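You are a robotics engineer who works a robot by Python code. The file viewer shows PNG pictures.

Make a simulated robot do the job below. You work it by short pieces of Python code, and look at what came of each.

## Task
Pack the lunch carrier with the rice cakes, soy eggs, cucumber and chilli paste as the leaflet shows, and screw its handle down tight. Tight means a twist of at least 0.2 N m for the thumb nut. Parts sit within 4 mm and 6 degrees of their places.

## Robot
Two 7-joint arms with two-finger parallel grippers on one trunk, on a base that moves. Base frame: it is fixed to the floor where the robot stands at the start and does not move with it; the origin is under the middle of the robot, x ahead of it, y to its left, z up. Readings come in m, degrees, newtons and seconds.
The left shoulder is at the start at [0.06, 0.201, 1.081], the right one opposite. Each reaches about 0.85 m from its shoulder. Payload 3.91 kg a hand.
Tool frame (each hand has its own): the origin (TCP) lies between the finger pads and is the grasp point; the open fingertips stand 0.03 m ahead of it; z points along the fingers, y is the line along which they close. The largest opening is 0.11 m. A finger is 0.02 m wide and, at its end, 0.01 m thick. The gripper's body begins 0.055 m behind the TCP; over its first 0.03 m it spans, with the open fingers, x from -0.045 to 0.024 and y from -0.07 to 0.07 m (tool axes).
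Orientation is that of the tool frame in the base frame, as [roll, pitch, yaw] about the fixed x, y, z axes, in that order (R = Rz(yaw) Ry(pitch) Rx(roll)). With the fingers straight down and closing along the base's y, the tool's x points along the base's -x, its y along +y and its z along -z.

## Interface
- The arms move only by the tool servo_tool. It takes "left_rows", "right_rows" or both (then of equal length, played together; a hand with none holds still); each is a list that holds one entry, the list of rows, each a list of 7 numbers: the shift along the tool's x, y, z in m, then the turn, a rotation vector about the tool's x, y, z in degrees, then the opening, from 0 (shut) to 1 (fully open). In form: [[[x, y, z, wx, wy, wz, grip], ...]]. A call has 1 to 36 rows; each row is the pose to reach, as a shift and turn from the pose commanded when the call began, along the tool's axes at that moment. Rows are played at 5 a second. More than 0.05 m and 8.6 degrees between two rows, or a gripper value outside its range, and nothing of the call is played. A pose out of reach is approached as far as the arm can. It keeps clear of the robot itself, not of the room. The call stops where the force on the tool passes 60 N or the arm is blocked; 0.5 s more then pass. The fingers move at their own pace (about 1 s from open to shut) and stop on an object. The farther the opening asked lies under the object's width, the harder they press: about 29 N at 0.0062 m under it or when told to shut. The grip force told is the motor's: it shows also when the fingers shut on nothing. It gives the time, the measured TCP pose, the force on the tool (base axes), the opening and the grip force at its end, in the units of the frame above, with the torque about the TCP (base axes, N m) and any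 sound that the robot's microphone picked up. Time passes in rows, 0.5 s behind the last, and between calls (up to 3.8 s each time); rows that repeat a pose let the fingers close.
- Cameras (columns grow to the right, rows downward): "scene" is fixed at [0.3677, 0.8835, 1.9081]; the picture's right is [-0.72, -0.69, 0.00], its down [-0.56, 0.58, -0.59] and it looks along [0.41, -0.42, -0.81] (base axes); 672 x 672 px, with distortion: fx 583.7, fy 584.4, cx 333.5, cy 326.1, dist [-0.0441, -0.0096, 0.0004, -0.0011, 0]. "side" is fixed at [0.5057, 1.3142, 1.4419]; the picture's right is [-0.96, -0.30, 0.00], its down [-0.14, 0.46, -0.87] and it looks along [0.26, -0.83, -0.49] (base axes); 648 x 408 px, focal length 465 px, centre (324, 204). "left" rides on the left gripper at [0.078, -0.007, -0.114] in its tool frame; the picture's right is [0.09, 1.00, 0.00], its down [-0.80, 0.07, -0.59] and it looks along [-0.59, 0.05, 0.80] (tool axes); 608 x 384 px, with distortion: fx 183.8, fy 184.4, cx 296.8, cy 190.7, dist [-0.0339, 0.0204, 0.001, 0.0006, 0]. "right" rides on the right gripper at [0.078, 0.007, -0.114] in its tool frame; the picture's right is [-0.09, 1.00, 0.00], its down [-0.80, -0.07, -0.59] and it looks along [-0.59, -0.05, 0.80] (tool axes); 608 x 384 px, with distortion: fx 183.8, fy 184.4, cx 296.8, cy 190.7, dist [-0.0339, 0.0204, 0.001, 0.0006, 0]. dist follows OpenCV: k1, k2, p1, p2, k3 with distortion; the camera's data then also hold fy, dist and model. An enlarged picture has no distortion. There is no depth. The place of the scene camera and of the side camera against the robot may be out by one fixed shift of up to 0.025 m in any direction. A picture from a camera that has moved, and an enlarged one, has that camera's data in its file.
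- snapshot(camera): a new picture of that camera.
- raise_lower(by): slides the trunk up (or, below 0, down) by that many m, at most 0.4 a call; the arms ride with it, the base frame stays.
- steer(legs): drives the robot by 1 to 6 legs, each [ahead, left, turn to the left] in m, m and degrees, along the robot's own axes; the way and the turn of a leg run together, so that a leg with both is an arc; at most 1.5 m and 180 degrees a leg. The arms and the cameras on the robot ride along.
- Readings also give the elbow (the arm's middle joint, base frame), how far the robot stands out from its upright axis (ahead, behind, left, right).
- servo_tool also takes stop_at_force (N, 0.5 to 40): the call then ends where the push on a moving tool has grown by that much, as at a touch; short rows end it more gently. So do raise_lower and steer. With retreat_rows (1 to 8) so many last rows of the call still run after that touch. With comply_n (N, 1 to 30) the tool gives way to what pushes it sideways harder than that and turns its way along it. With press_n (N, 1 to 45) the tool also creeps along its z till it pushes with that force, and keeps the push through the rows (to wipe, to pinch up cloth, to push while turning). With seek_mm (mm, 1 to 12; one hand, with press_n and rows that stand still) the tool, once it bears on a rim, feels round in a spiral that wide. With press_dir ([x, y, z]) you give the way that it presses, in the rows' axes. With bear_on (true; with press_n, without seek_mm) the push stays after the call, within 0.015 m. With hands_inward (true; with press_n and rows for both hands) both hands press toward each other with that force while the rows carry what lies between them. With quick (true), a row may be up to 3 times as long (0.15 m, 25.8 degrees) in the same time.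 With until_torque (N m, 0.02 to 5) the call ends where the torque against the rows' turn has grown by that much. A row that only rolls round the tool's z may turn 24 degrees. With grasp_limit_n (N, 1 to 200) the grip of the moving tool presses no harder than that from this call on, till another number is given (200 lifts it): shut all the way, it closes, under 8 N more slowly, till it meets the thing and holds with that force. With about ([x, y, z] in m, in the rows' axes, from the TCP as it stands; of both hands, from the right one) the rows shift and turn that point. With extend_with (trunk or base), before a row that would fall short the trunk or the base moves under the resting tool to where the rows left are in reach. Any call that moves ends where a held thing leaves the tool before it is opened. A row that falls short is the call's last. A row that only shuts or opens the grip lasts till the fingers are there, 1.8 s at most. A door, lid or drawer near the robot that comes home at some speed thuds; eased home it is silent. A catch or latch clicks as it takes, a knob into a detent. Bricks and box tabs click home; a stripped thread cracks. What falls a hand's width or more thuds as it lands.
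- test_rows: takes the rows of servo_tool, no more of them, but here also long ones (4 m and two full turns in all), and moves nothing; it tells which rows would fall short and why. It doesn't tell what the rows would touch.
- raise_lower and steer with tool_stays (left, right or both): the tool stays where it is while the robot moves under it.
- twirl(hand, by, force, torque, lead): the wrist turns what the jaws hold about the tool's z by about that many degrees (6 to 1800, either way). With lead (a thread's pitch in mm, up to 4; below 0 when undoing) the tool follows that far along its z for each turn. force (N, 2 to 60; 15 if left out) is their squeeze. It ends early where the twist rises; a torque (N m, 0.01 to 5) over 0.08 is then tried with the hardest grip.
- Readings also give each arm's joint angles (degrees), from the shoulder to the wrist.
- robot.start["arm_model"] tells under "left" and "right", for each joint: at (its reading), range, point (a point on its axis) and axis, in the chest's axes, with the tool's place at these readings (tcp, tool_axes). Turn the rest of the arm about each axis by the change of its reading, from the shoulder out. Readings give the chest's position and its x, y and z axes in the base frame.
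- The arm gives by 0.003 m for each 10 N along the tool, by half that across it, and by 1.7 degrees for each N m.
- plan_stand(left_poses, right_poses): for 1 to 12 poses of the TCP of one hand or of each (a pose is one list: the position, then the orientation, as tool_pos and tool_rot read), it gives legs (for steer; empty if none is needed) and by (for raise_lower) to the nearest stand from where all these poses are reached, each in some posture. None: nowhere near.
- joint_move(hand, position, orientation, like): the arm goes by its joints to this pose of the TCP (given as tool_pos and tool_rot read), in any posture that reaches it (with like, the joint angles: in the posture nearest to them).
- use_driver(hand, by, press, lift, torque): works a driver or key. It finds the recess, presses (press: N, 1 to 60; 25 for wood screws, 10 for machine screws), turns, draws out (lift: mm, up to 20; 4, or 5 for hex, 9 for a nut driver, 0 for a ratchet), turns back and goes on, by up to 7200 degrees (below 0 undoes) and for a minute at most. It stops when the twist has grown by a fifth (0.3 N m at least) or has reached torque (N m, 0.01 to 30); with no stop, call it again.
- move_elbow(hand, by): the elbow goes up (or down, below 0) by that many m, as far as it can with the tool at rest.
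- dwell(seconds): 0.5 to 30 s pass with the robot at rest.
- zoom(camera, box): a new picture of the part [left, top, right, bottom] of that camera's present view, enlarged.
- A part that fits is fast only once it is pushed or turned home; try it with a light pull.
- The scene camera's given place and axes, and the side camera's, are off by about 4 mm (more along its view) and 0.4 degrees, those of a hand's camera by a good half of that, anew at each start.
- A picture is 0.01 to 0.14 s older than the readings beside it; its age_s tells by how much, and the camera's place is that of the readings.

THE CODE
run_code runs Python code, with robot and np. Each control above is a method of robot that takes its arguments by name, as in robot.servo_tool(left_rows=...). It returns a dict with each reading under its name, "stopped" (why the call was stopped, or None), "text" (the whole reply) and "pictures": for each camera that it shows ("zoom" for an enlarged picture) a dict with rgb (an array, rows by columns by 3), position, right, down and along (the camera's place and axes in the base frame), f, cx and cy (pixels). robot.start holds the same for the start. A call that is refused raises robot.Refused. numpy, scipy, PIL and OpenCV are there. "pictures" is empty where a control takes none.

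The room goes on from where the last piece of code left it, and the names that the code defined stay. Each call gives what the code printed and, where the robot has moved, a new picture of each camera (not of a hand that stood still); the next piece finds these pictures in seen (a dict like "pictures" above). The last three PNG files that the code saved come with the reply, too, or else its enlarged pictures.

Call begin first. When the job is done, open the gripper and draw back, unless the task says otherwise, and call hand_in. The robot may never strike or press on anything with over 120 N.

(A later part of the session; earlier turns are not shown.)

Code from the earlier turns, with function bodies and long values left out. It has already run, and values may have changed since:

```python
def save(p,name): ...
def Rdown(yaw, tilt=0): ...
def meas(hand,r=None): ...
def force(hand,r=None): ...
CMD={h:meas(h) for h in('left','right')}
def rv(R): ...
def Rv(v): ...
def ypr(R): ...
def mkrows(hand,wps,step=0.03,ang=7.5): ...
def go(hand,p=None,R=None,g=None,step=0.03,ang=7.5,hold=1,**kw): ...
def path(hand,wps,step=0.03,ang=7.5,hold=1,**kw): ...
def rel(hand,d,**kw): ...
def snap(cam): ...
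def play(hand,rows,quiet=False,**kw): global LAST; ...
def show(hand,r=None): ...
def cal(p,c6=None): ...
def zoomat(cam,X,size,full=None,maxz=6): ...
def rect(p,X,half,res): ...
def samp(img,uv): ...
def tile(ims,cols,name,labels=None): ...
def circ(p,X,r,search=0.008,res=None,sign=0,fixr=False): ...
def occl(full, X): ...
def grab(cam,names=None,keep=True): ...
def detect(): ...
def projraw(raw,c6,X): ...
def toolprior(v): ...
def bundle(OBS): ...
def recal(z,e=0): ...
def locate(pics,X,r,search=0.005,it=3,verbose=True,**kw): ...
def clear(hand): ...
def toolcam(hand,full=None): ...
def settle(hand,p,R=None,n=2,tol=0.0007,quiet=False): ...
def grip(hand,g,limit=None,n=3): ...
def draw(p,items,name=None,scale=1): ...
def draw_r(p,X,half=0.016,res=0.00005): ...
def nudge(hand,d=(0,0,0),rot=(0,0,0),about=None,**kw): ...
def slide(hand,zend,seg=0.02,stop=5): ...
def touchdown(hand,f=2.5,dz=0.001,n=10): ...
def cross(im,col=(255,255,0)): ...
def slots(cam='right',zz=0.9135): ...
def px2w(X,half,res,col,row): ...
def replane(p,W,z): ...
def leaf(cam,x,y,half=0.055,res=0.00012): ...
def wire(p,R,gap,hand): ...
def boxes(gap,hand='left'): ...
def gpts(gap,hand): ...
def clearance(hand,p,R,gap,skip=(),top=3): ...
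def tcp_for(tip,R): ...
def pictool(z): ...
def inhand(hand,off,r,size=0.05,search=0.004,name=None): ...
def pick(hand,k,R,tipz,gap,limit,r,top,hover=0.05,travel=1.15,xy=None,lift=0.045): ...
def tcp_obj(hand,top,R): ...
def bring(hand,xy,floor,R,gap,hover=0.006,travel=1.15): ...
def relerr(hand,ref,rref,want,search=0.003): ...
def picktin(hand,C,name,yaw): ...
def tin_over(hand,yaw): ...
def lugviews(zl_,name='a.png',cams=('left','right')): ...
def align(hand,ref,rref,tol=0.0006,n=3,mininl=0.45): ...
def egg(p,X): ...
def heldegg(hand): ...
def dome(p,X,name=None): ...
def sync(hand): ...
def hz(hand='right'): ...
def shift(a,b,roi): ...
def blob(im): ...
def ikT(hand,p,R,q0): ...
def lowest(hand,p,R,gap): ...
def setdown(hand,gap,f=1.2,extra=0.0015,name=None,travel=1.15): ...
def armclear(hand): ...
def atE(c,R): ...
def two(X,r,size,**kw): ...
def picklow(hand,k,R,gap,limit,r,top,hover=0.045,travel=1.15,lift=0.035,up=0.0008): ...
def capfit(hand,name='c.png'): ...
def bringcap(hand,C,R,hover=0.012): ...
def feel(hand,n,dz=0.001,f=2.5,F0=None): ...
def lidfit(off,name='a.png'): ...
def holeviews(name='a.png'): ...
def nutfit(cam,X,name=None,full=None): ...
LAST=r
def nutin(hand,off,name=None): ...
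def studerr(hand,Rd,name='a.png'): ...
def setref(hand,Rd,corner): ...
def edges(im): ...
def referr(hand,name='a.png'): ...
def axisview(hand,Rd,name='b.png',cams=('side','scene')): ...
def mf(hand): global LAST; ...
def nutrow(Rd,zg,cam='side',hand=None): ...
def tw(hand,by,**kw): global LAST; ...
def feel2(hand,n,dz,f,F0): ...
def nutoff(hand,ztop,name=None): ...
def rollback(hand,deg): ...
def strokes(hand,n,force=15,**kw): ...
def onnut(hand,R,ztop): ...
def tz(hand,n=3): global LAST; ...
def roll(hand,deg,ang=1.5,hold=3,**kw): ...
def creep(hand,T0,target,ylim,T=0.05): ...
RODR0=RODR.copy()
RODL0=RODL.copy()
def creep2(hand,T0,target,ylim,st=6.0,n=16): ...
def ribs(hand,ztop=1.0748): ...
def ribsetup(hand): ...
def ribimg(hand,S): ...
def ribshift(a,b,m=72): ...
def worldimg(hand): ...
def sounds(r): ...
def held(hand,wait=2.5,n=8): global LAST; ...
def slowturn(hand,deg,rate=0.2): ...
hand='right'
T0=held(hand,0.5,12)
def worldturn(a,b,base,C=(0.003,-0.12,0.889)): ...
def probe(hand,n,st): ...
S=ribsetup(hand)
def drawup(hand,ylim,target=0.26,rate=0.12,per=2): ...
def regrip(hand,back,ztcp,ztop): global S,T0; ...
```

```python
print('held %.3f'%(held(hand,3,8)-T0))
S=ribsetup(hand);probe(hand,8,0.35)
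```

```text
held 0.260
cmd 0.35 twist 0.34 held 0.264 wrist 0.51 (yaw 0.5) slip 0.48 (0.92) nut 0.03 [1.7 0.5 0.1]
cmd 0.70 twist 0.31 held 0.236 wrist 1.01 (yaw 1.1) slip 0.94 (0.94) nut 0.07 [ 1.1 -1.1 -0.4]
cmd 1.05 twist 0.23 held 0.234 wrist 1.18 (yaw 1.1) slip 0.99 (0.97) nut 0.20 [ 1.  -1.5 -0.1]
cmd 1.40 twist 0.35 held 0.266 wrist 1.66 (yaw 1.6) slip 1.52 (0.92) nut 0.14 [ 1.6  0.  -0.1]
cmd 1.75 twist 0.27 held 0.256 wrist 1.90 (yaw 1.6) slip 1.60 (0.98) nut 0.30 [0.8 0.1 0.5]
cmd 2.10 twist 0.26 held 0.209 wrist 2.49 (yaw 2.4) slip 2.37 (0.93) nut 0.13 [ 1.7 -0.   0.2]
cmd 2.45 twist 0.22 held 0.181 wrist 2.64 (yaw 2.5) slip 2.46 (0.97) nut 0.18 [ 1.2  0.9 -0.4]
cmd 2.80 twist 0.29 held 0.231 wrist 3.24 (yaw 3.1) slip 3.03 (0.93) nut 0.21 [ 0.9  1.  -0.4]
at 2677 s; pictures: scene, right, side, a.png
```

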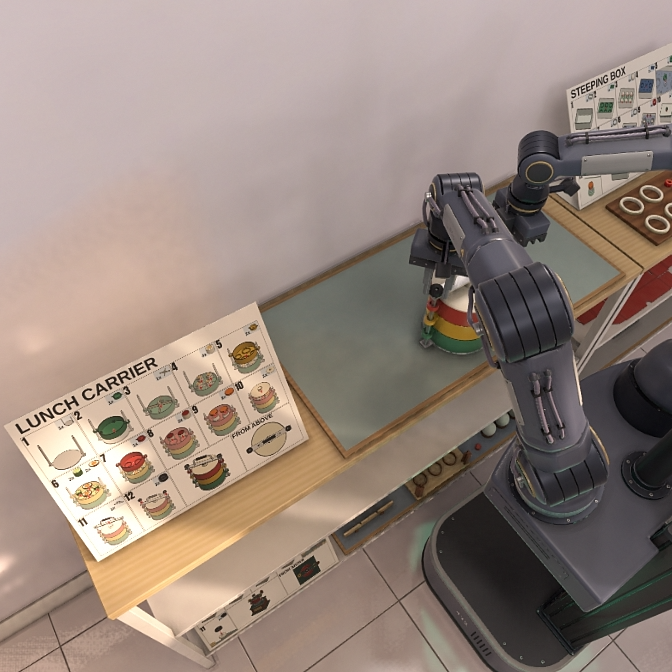

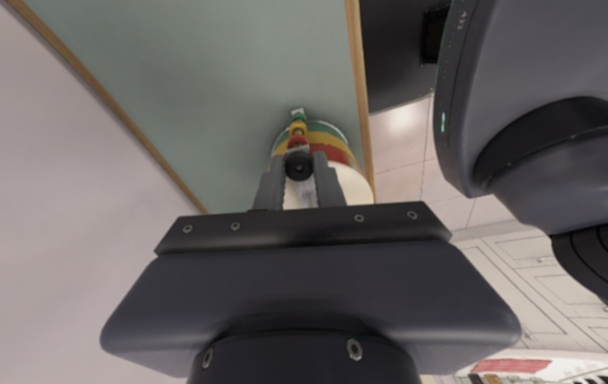

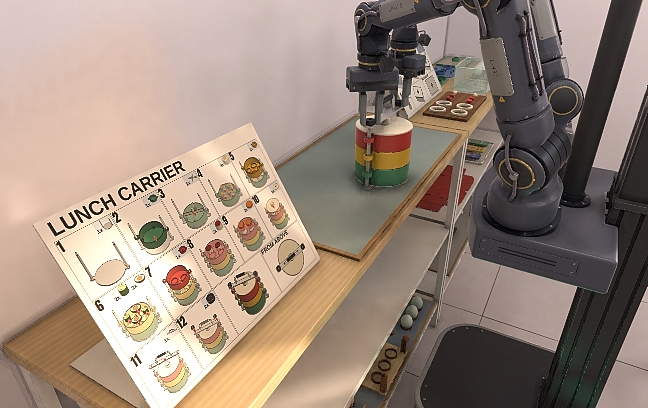

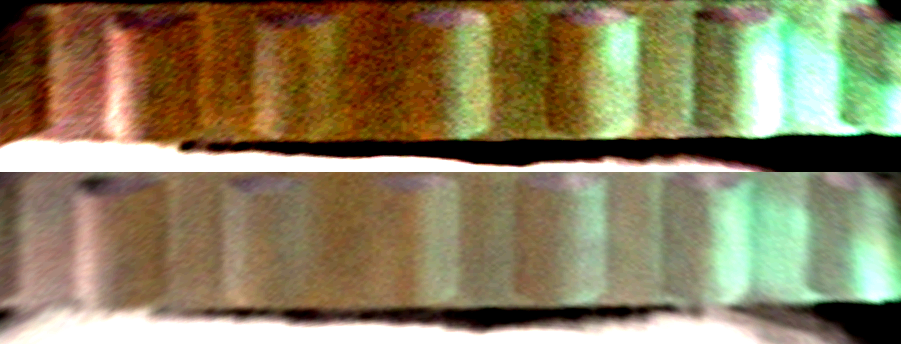

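```python
Th=drawup('right',42,target=9,per=1)
grip('right',0.034/0.11,n=3);d,Rb=nutoff('right',1.0745)
e=Rb[:,1]*(d@Rb[:,1])
if np.linalg.norm(e)>0.0005: rel('right',(0.8*e[0],0.8*e[1],0),hold=3,quiet=True)
grip('right',0.0,limit=12,n=5)
hand='left';print('left nut')
regrip('left',8,1.093,1.0748)
Th=drawup('left',-82,target=9,per=1)
```

```text
yaw 73.1 turning [0.21] held 0.183 slip 3.8 (0.87) nut total 0.4 F [ 1.1 -0.2 -0.1] [0.8 0.5 0.3]
yaw 68.4 turning [0.17] held 0.151 slip 4.1 (0.88) nut total 0.6 F [-3.1 -1.5  0.8] [1.8 0.9 0.8]
yaw 64.3 turning [0.13] held -0.057 slip 4.4 (0.87) nut total 0.4 F [-0.2 -2.3  0.2] [0.1 2.4 0.4]
yaw 59.9 turning [0.18] held -0.075 slip 4.4 (0.93) nut total 0.2 F [-0.7 -2.4 -0.6] [ 0.5  1.5 -0.2]
yaw 56.2 turning [0.38] held 0.257 slip 3.4 (0.90) nut total 1.0 F [-2.6  1.9  1.7] [ 1.4 -0.2 -0.1]
yaw 52.1 turning [0.43] held 0.327 slip 3.6 (0.90) nut total 1.5 F [-3.4  2.  -0.4] [2.3 0.3 0.3]
yaw 48.2 turning [0.3] held 0.279 slip 4.4 (0.91) nut total 1.3 F [-3.   1.7  0.9] [ 1.8 -0.5 -1.5]
yaw 43.6 turning [0.27] held 0.229 slip 4.3 (0.91) nut total 1.2 F [-3.4 -1.7  0.9] [ 1.8  0.4 -0.2]
right t=2772 p [-0.0004 -0.0908  1.092 ] rpy [ 0.2 -0.1 43.1] err mm [ 1.8 -0.5 -1.8] F [-0.2  1.   0.2] T [-0.   -0.03 -0.01] gap 0.0338 gf 0.1 
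nut from the jaws axis, tool mm [ 1.23  0.56 17.99] r 12.51 inl 0.54 yaw 43.1
right t=2774 p [-0.0014 -0.0902  1.0928] rpy [-0.   0.  43.1] err mm [ 1.2 -0.2 -1. ] F [0.4 0.1 0. ] T [-0.   -0.04 -0.03] gap 0.0243 gf 11.7 
left nut
left t=2776 p [0.0047 0.0845 1.0934] rpy [ -0.2   0.6 -51.5] err mm [-0.4 -1.8  1.3] F [-1.2  0.3  0.6] T [-0.03  0.03  0.03] gap 0.0363 gf 0.0 
nut from the jaws axis, tool mm [-0.91  0.41 18.28] r 12.49 inl 0.53 yaw -43.6
nut from the jaws axis, tool mm [-1.74 -0.29 17.99] r 12.55 inl 0.54 yaw -43.6
T0 0.009 Fz 1.3
left t=2784 p [0.0041 0.0858 1.0918] rpy [ -0.3   0.7 -43.5] err mm [-1.5 -0.5 -0.3] F [ 0.4 -2.   0.2] T [0.03 0.06 0.02] gap 0.0235 gf 29.0 
yaw -47.3 turning [0.39] held 0.277 slip 2.5 (0.96) nut total 1.7 F [-1.2 -0.2  0.6] [1.7 0.2 1.3]
yaw -51.3 turning [0.27] held 0.219 slip 4.1 (0.72) nut total 1.8 F [-0.8  0.2 -0.1] [ 1.4 -0.2 -0.1]
yaw -55.5 turning [0.27] held 0.147 slip 4.2 (0.79) nut total 1.8 F [-1.6 -0.6  0.2] [ 1.8 -1.8  0.6]
yaw -59.9 turning [0.23] held 0.121 slip 4.2 (0.78) nut total 1.9 F [-1.3 -1.3  1.3] [0.5 2.9 1.8]
yaw -64.1 turning [0.17] held 0.083 slip 3.7 (0.63) nut total 2.4 F [-1.3 -1.7  0.5] [1.5 2.1 0.7]
yaw -68.8 turning [0.08] held -0.039 slip 4.2 (0.70) nut total 2.4 F [ 0.3 -1.  -0.7] [1.1 0.2 0. ]
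yaw -72.4 turning [0.19] held 0.129 slip 3.9 (0.57) nut total 2.7 F [-0.5 -1.   0.2] [ 2.7  1.6 -0.5]
yaw -76.7 turning [0.41] held 0.227 slip 3.5 (0.65) nut total 3.4 F [-2.4 -2.3  0. ] [1.3 1.8 0. ]
yaw -80.7 turning [0.41] held 0.335 slip 4.1 (0.42) nut total 3.5 F [-1.7 -1.7  0.2] [2.6 2.6 0. ]
at 2889 s; pictures: scene, right, left, side, 4051_zoom.png, 4059_zoom.png, 4067_zoom.png
```

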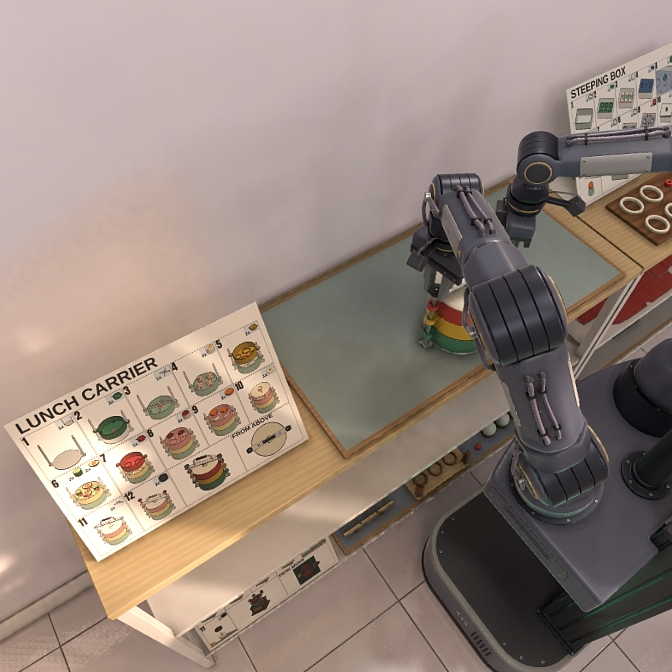

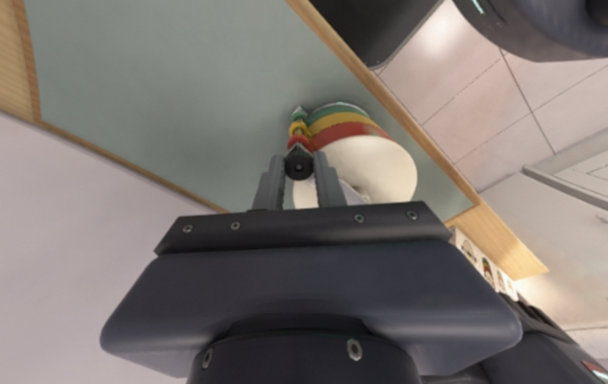

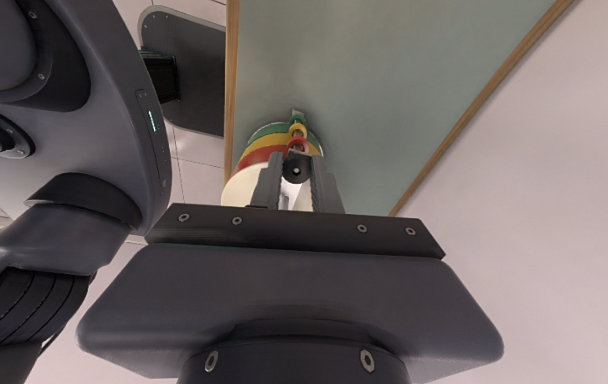

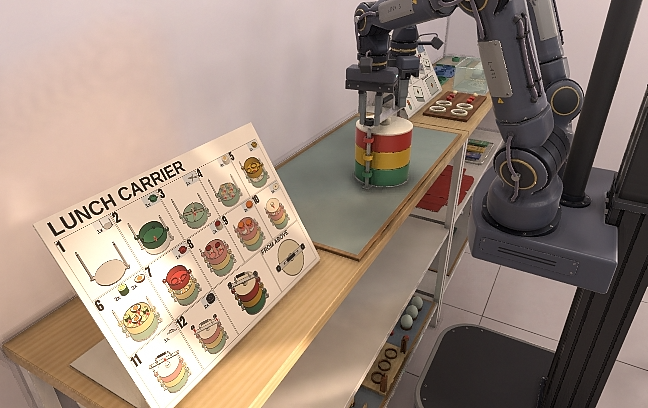

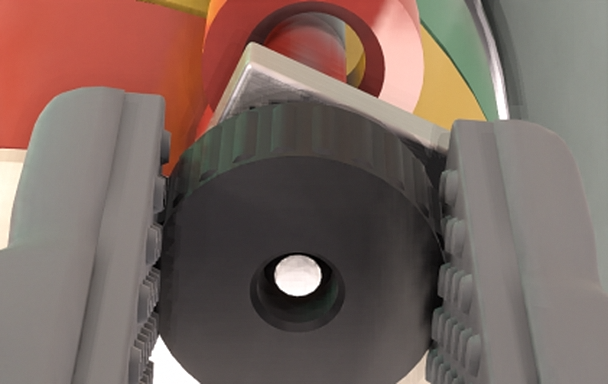

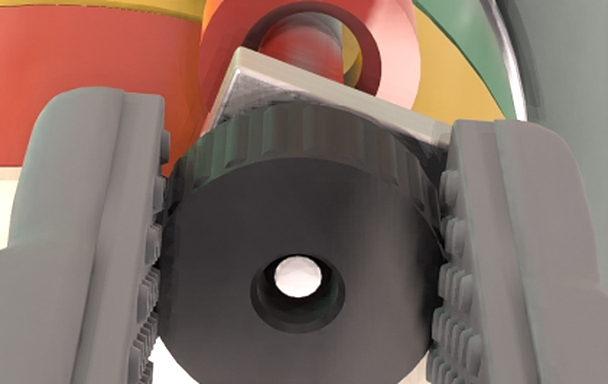

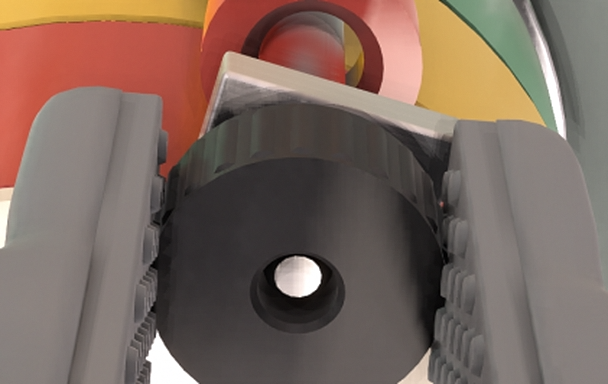

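```python
grip('left',0.034/0.11,n=3);grip('right',0.034/0.11,n=3)
rollback('left',35)
def nutpos(hand,ztop):
    full=cal(snap(hand));p2,R2=pictool(full);pm,Rm=toolcam(hand,full)
    X=p2+R2@np.array([0,0,pm[2]-ztop]);z=zoomat(hand,X,0.04,full);b=circ(z,X,0.0127,0.004,res=0.00012);return pm+Rm@(R2.T@(b[0]-p2))
NL=nutpos('left',1.0745);NR=nutpos('right',1.0745);print(NL,NR,'shift mm',np.round((NL[:2]-RODL0[:2])*1e3,1),np.round((NR[:2]-RODR0[:2])*1e3,1))
axisview('left',RODL0,'a.png',cams=('side',));axisview('right',RODR0,'b.png',cams=('side',))
```

```text
left t=2890 p [0.0034 0.0845 1.0926] rpy [ -0.2   0.4 -81.2] err mm [-2.2 -1.8  0.5] F [-0.7  0.2  0. ] T [-0.02  0.01 -0.01] gap 0.0346 gf 0.1 
right t=2891 p [-0.0022 -0.0895  1.0939] rpy [-0.   0.3 43.2] err mm [0.3 0.4 0.1] F [-0.2 -0.1  0.3] T [-0.02  0.03  0.01] gap 0.0343 gf 0.1 
[0.0044 0.0838 1.0745] [-0.0027 -0.0896  1.0745] shift mm [ 2.1 -0.9] [-6.3 -0.5]
side right is [-0.92 -0.39  0.  ]
side right is [-0.94 -0.34  0.  ]
at 2893 s; pictures: scene, right, left, side, a.png, b.png
```

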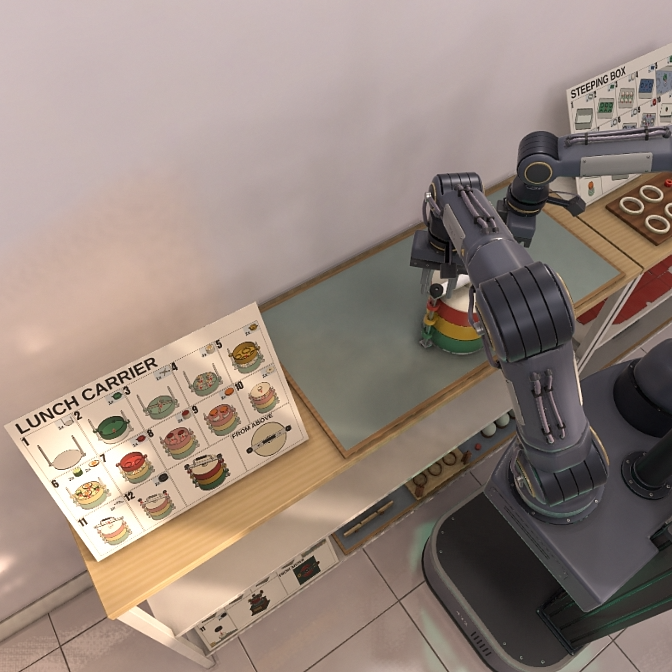

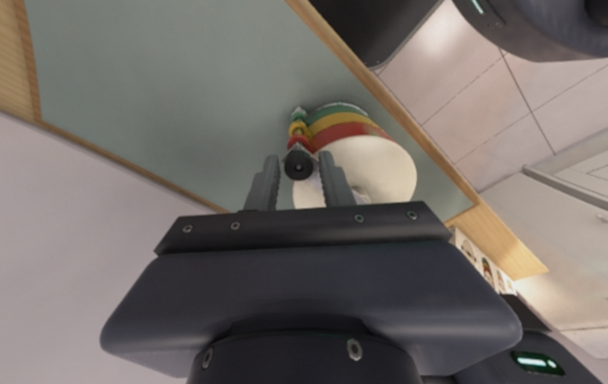

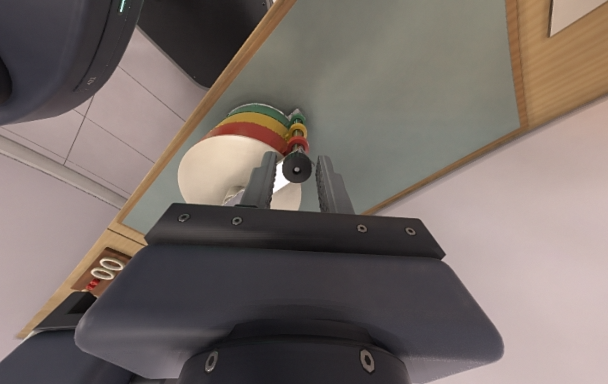

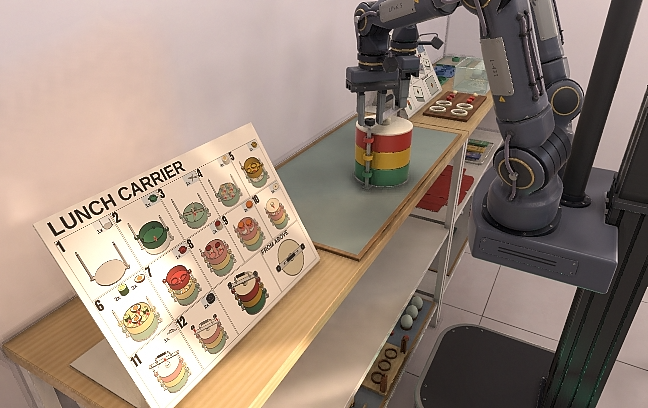

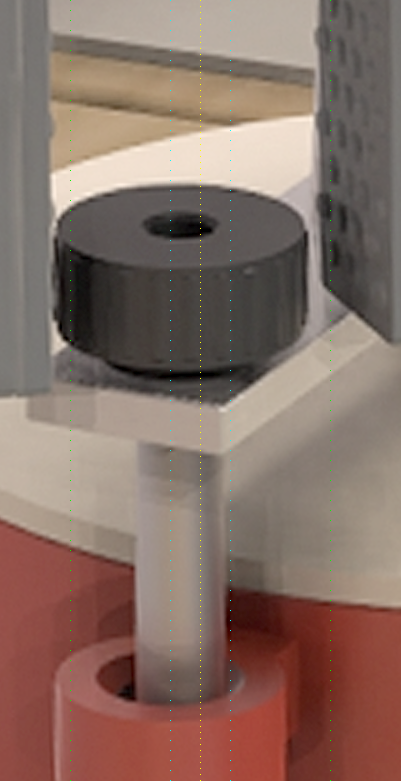

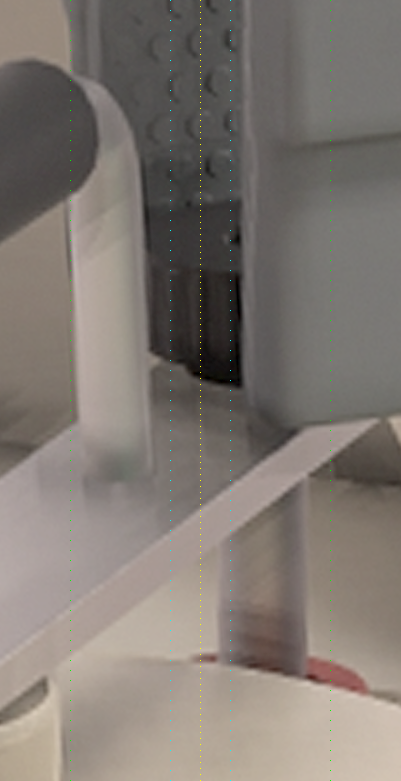

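```python
for h in('left','right'):
    d,Rb=nutoff(h,1.0745);e=Rb[:,1]*(d@Rb[:,1])
    if np.linalg.norm(e)>0.0005: rel(h,(0.8*e[0],0.8*e[1],0),hold=3,quiet=True)
    grip(h,0.0,limit=14,n=5)
th=2.7;Cn=(NL+NR)/2;sh=np.r_[(RODL0[:2]+RODR0[:2])/2-Cn[:2],0]*[1,0.6,0];print(sh)
rows={}
for h in('left','right'):
    p0,R0=CMD[h];rr=[]
    for s in list(np.linspace(0,1,17)[1:])+[1,1,1]:
        dR=Rv((0,0,th*s));p=Cn+dR@(p0-Cn)+sh*s;R=dR@R0
        rr.append([float(x) for x in np.r_[R0.T@(p-p0),rv(R0.T@R),0.0]])
    rows[h+'_rows']=[rr];rows[h]=(p,R)
r=robot.servo_tool(left_rows=rows['left_rows'],right_rows=rows['right_rows'],stop_at_force=12);LAST=r
for h in('left','right'): CMD[h]=rows[h] if not r['stopped'] else meas(h,r);show(h)
grip('left',0.034/0.11,n=3);grip('right',0.034/0.11,n=3)
NL=nutpos('left',1.0745);NR=nutpos('right',1.0745);print('shift mm',np.round((NL[:2]-RODL0[:2])*1e3,1),np.round((NR[:2]-RODR0[:2])*1e3,1))
axisview('left',RODL0,'a.png',cams=('side',));axisview('right',RODR0,'b.png',cams=('side',))
```

```text
nut from the jaws axis, tool mm [-1.06  0.41 18.11] r 12.54 inl 0.53 yaw -46.1
left t=2895 p [0.0038 0.0845 1.0926] rpy [ -0.4   0.5 -45.9] err mm [-1.8 -1.8  0.5] F [ 0.7  0.  -1.3] T [-0.05 -0.    0.03] gap 0.0241 gf 12.6 
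nut from the jaws axis, tool mm [ 0.78 -0.32 18.86] r 12.59 inl 0.57 yaw 43.2
right t=2896 p [-0.0012 -0.0889  1.0914] rpy [ 0.1  0.4 43.2] err mm [ 1.3  1.  -2.4] F [ 0.2 -0.1  0.4] T [-0.01 -0.   -0.02] gap 0.0241 gf 12.3 
[0.0021 0.0004 0.    ]
left t=2900 p [0.0021 0.0847 1.0929] rpy [ -0.2   0.2 -43.3] err mm [-1.4 -2.1  0.8] F [ 2.3 -2.   0.8] T [-0.1   0.02  0.16] gap 0.0241 gf 12.6 
right t=2900 p [ 0.0019 -0.0899  1.0927] rpy [ 0.2  0.4 46. ] err mm [-1.7 -0.3 -1.1] F [-5.  -0.9  0.1] T [0.06 0.2  0.02] gap 0.0241 gf 13.1 
left t=2902 p [0.0019 0.0857 1.0923] rpy [ -0.4   0.6 -43.7] err mm [-1.6 -1.1  0.2] F [-0.6  0.3  0.4] T [-0.01  0.02  0.  ] gap 0.034 gf 0.1 
right t=2903 p [ 0.0024 -0.0897  1.0929] rpy [ 0.2  0.5 46.2] err mm [-1.2 -0.1 -0.9] F [-0.2 -0.5 -0.2] T [ 0.03 -0.03  0.01] gap 0.0341 gf 0.1 
shift mm [ 0.9 -2. ] [-2.1 -2. ]
side right is [-0.92 -0.39  0.  ]
side right is [-0.94 -0.34  0.  ]
at 2903 s; pictures: scene, right, side, a.png, b.png
```

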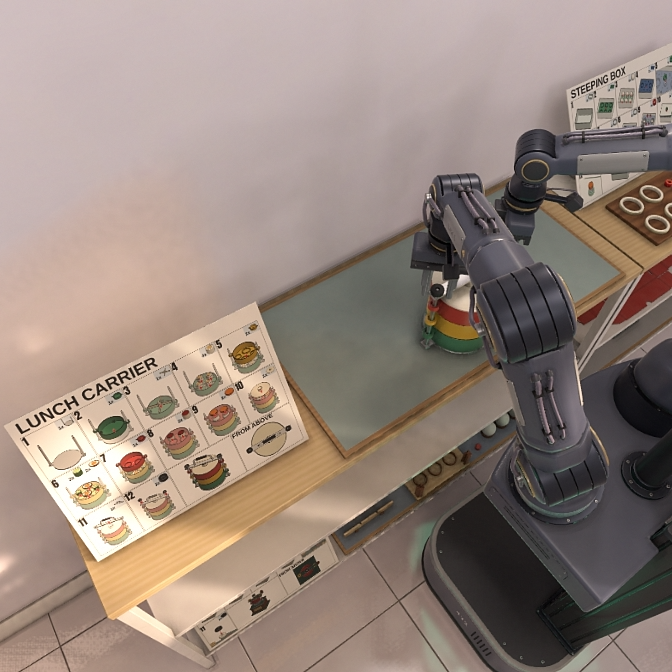

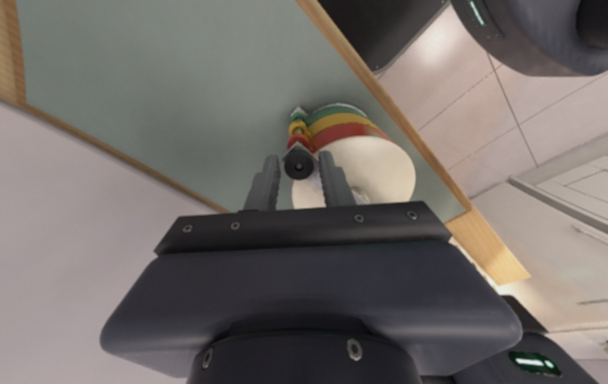

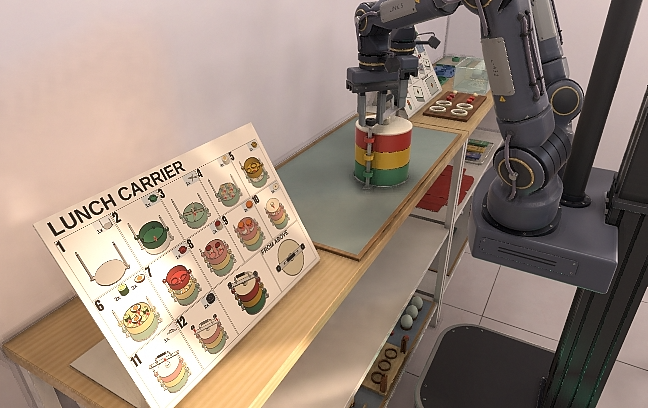

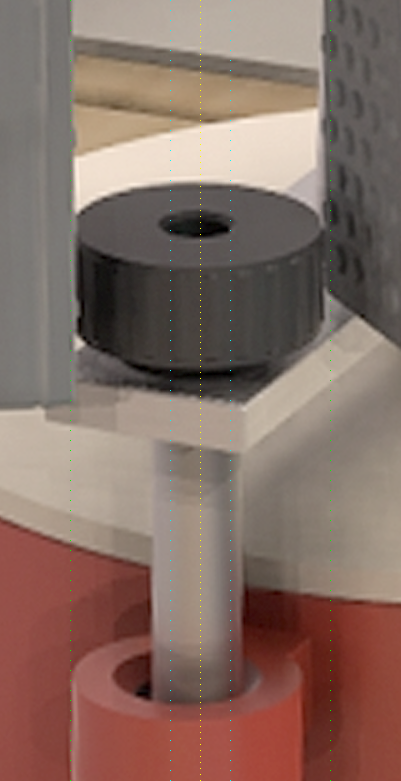

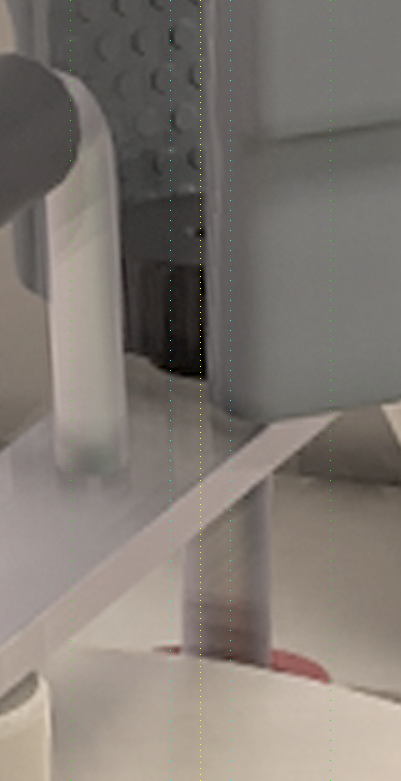

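```python
for h in('left','right'):
    r_=rel(h,(0,0,0.035),step=0.005,stop_at_force=3,hold=1,quiet=True);assert not r_['stopped']
r_=path('left',[((0.003,0.095,1.18),None),((0.02,0.15,1.19),Rdown(0),0.07/0.11)],step=0.02,hold=2);sync('left')
r_=path('right',[((0.003,-0.10,1.18),None),((0.02,-0.15,1.19),Rdown(0),0.07/0.11)],step=0.02,hold=3);sync('right')
pl=cal(snap('left'));pr=cal(snap('right'))
LID=two([0.0025,-0.003,1.0362],0.072,0.17,search=0.004,res=0.0003)
NL=two([0.003,0.0835,1.0745],0.0127,0.05,search=0.004,res=0.00012);NR=two([0.0015,-0.0905,1.0745],0.0127,0.05,search=0.004,res=0.00012)
print('lid from the middle of the nuts mm',np.round((LID-(NL+NR)/2)*1e3,1),'nut spacing',np.linalg.norm(NL-NR))
save(zoomat('side',(0.003,0,0.995),0.28),'a.png')
tile([zoomat('left',(0.003,0,1.04),0.2,pl)['rgb'],zoomat('right',(0.003,0,1.04),0.2,pr)['rgb']],1,'b.png')
zl,i4=nutrow(NL,1.075);zc,i3=nutrow(NR,1.075);tile([i4,i3],2,'c.png')
```

```text
left t=2910 p [0.0176 0.1487 1.1908] rpy [-0.1  0.1  0.3] err mm [-2.4 -1.3  0.8] F [-0.6  0.2 -0.5] T [-0.01 -0.   -0.01] gap 0.0701 gf 0.0 
right t=2912 p [ 0.0208 -0.149   1.1892] rpy [0.1 0.2 0.1] err mm [ 0.8  1.  -0.8] F [ 0.2 -0.4  0.3] T [0.05 0.   0.  ] gap 0.0702 gf 0.0 
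[ 0.0033 -0.0035  1.0373] miss mm [0.29 0.29] r [72.03 72.04] inl [0.79 0.87]
[0.0031 0.0831 1.0755] miss mm [0.27 0.27] r [12.75 12.47] inl [0.63 0.51]
[ 0.0012 -0.0908  1.0754] miss mm [0.5 0.5] r [12.69 12.76] inl [0.6  0.59]
lid from the middle of the nuts mm [  1.2   0.4 -38.2] nut spacing 0.17390973776132063
nut top z 1.07462
nut top z 1.07452
at 2912 s; pictures: scene, right, left, side, a.png, b.png, c.png
```

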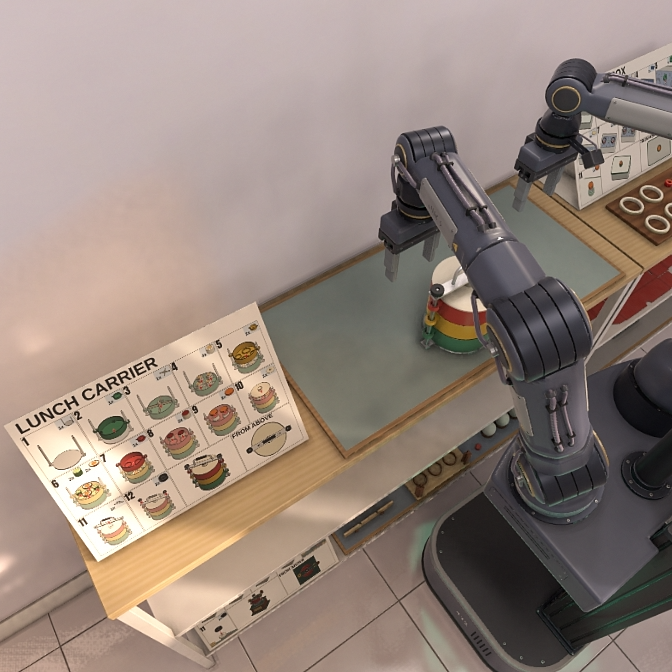

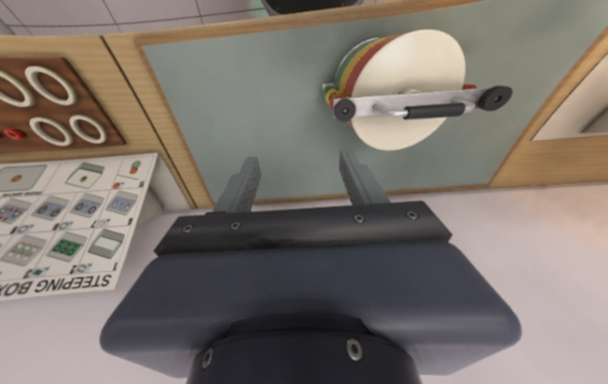

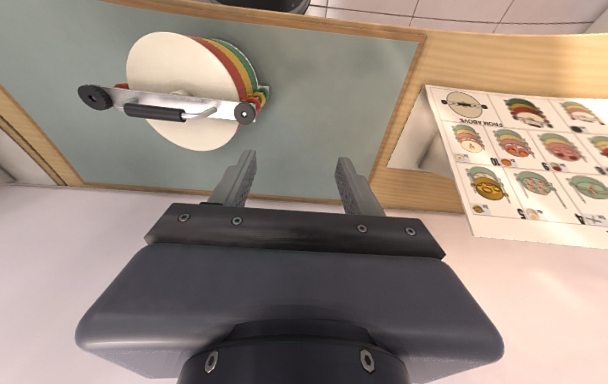

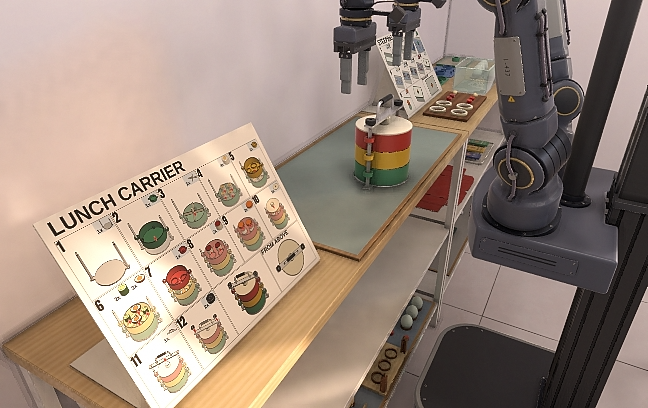

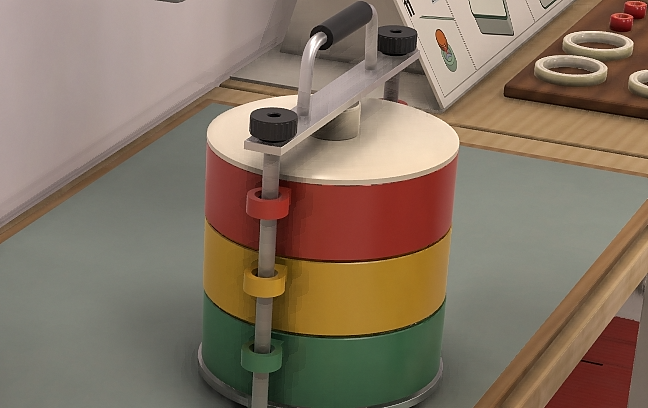

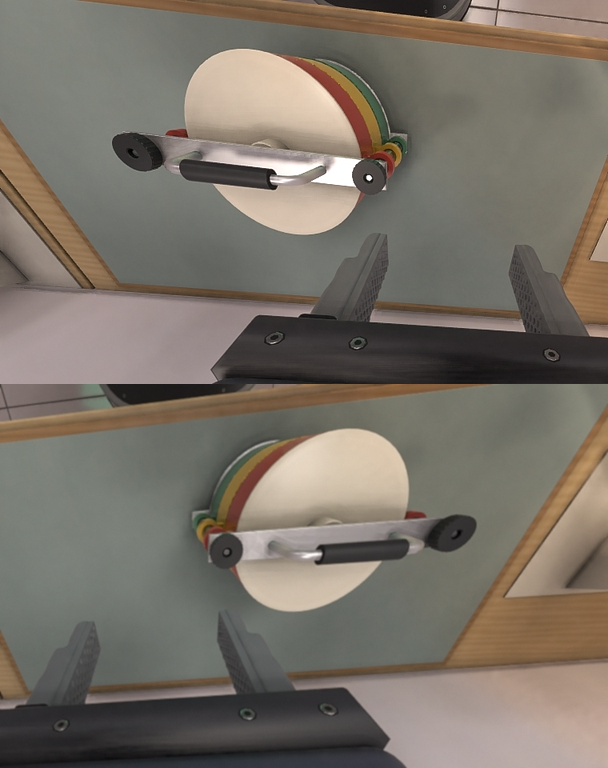

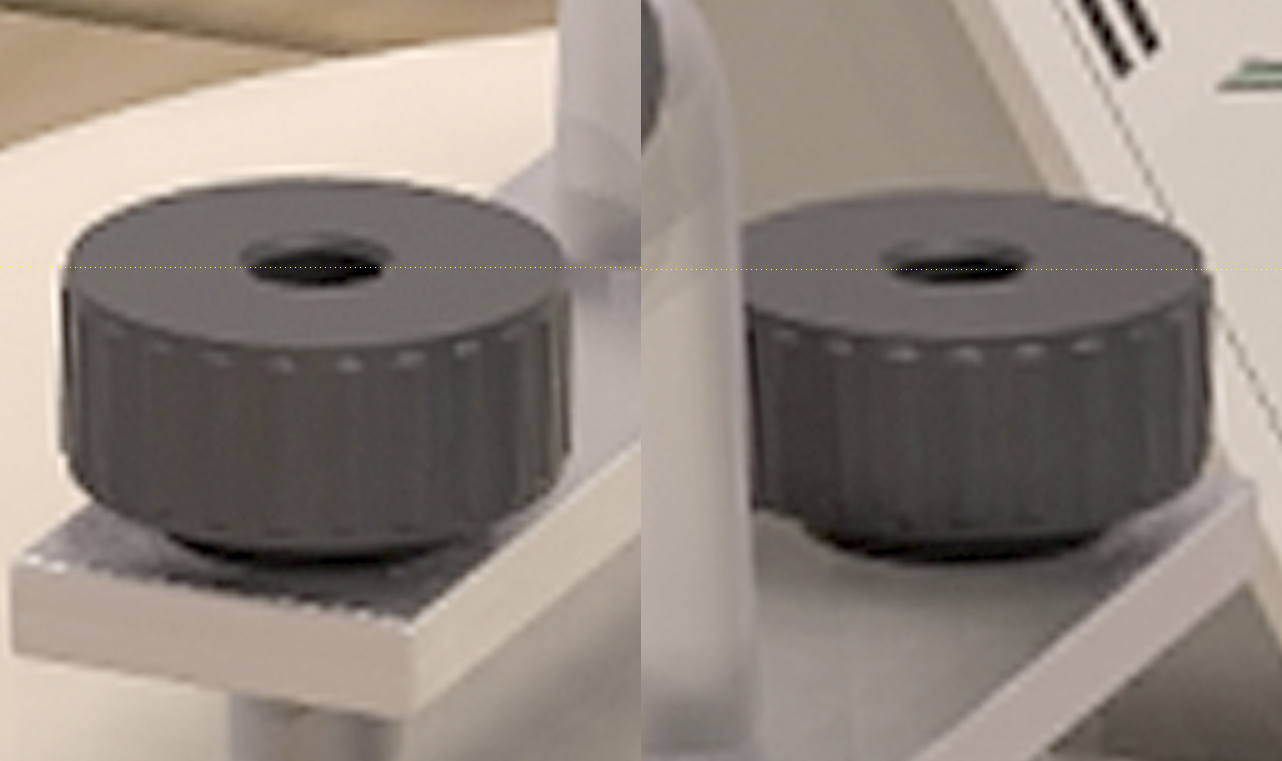

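```python
r_=go('left',(-0.04,0.25,1.25),Rdown(0),g=0.8,step=0.025,hold=1)
r_=go('right',(-0.04,-0.27,1.25),Rdown(0),g=0.8,step=0.025,hold=1)
LAST=robot.dwell(seconds=3);sounds(LAST)
save(zoomat('side',(0.003,0,0.99),0.33),'a.png');save(zoomat('scene',(0.003,0,0.99),0.3),'b.png')
```

```text
left t=2914 p [-0.0409  0.2524  1.2493] rpy [-0.1  0.2  0.3] err mm [-0.9  2.4 -0.7] F [-1.1  0.1  0.4] T [0.02 0.   0.02] gap 0.0878 gf 0.0 
right t=2916 p [-0.0404 -0.271   1.25  ] rpy [-0.  -0.2 -0.2] err mm [-0.4 -1.   0. ] F [ 0.4  0.3 -0.2] T [0.   0.04 0.01] gap 0.0881 gf 0.0
at 2919 s; pictures: scene, right, left, side, a.png, b.png
```

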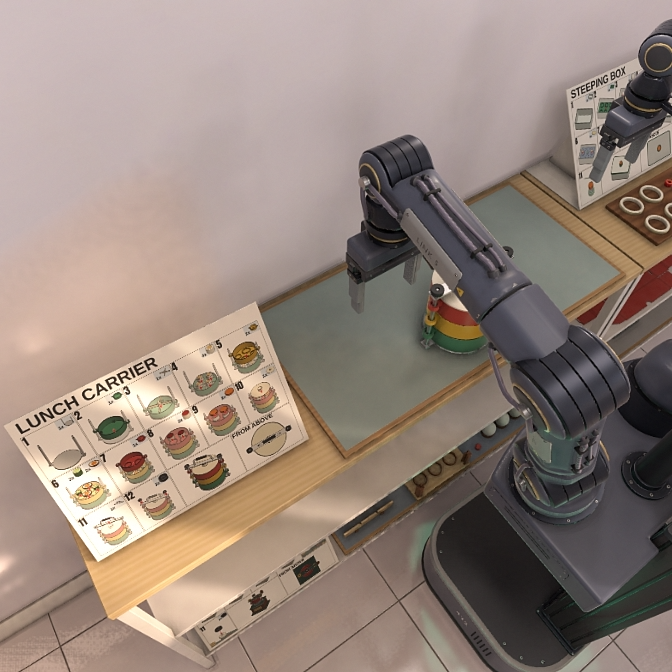

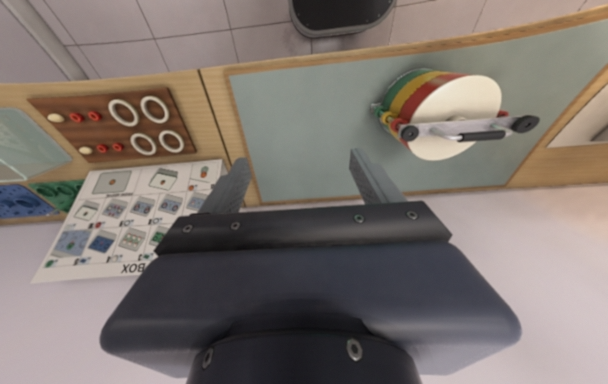

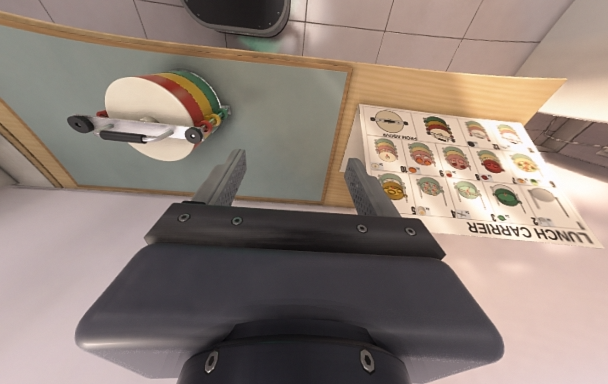

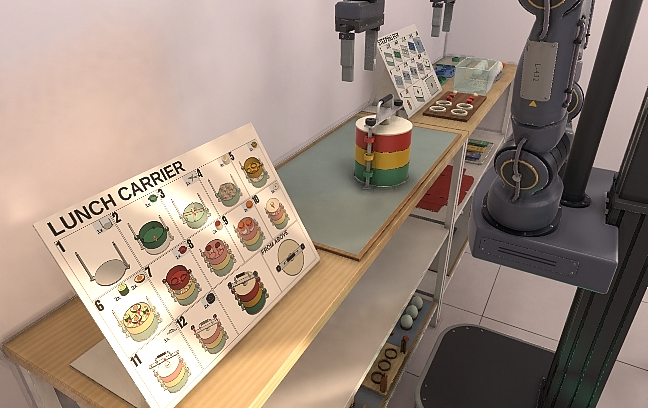

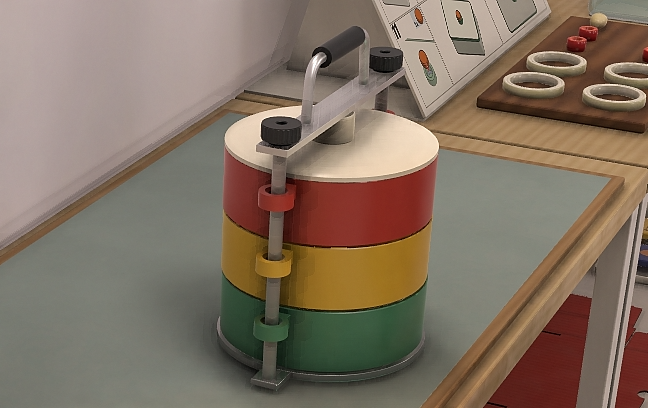

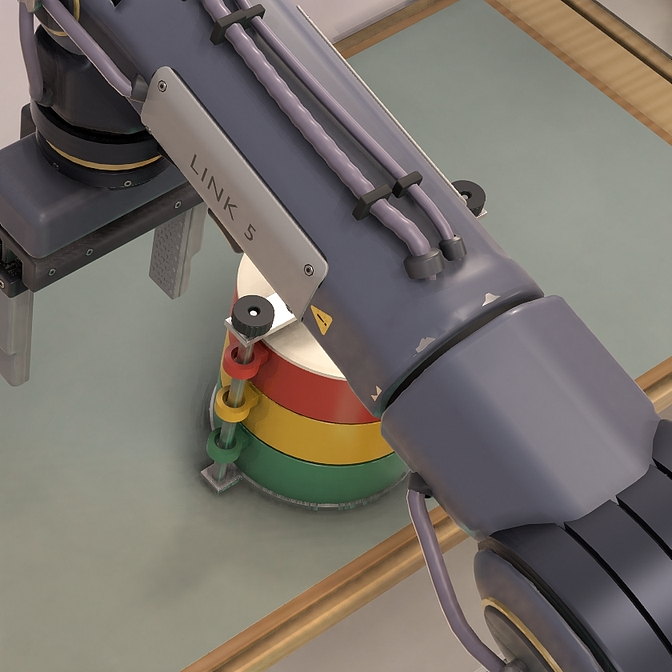

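Request:
hand_in()

```text
Handed in.
```

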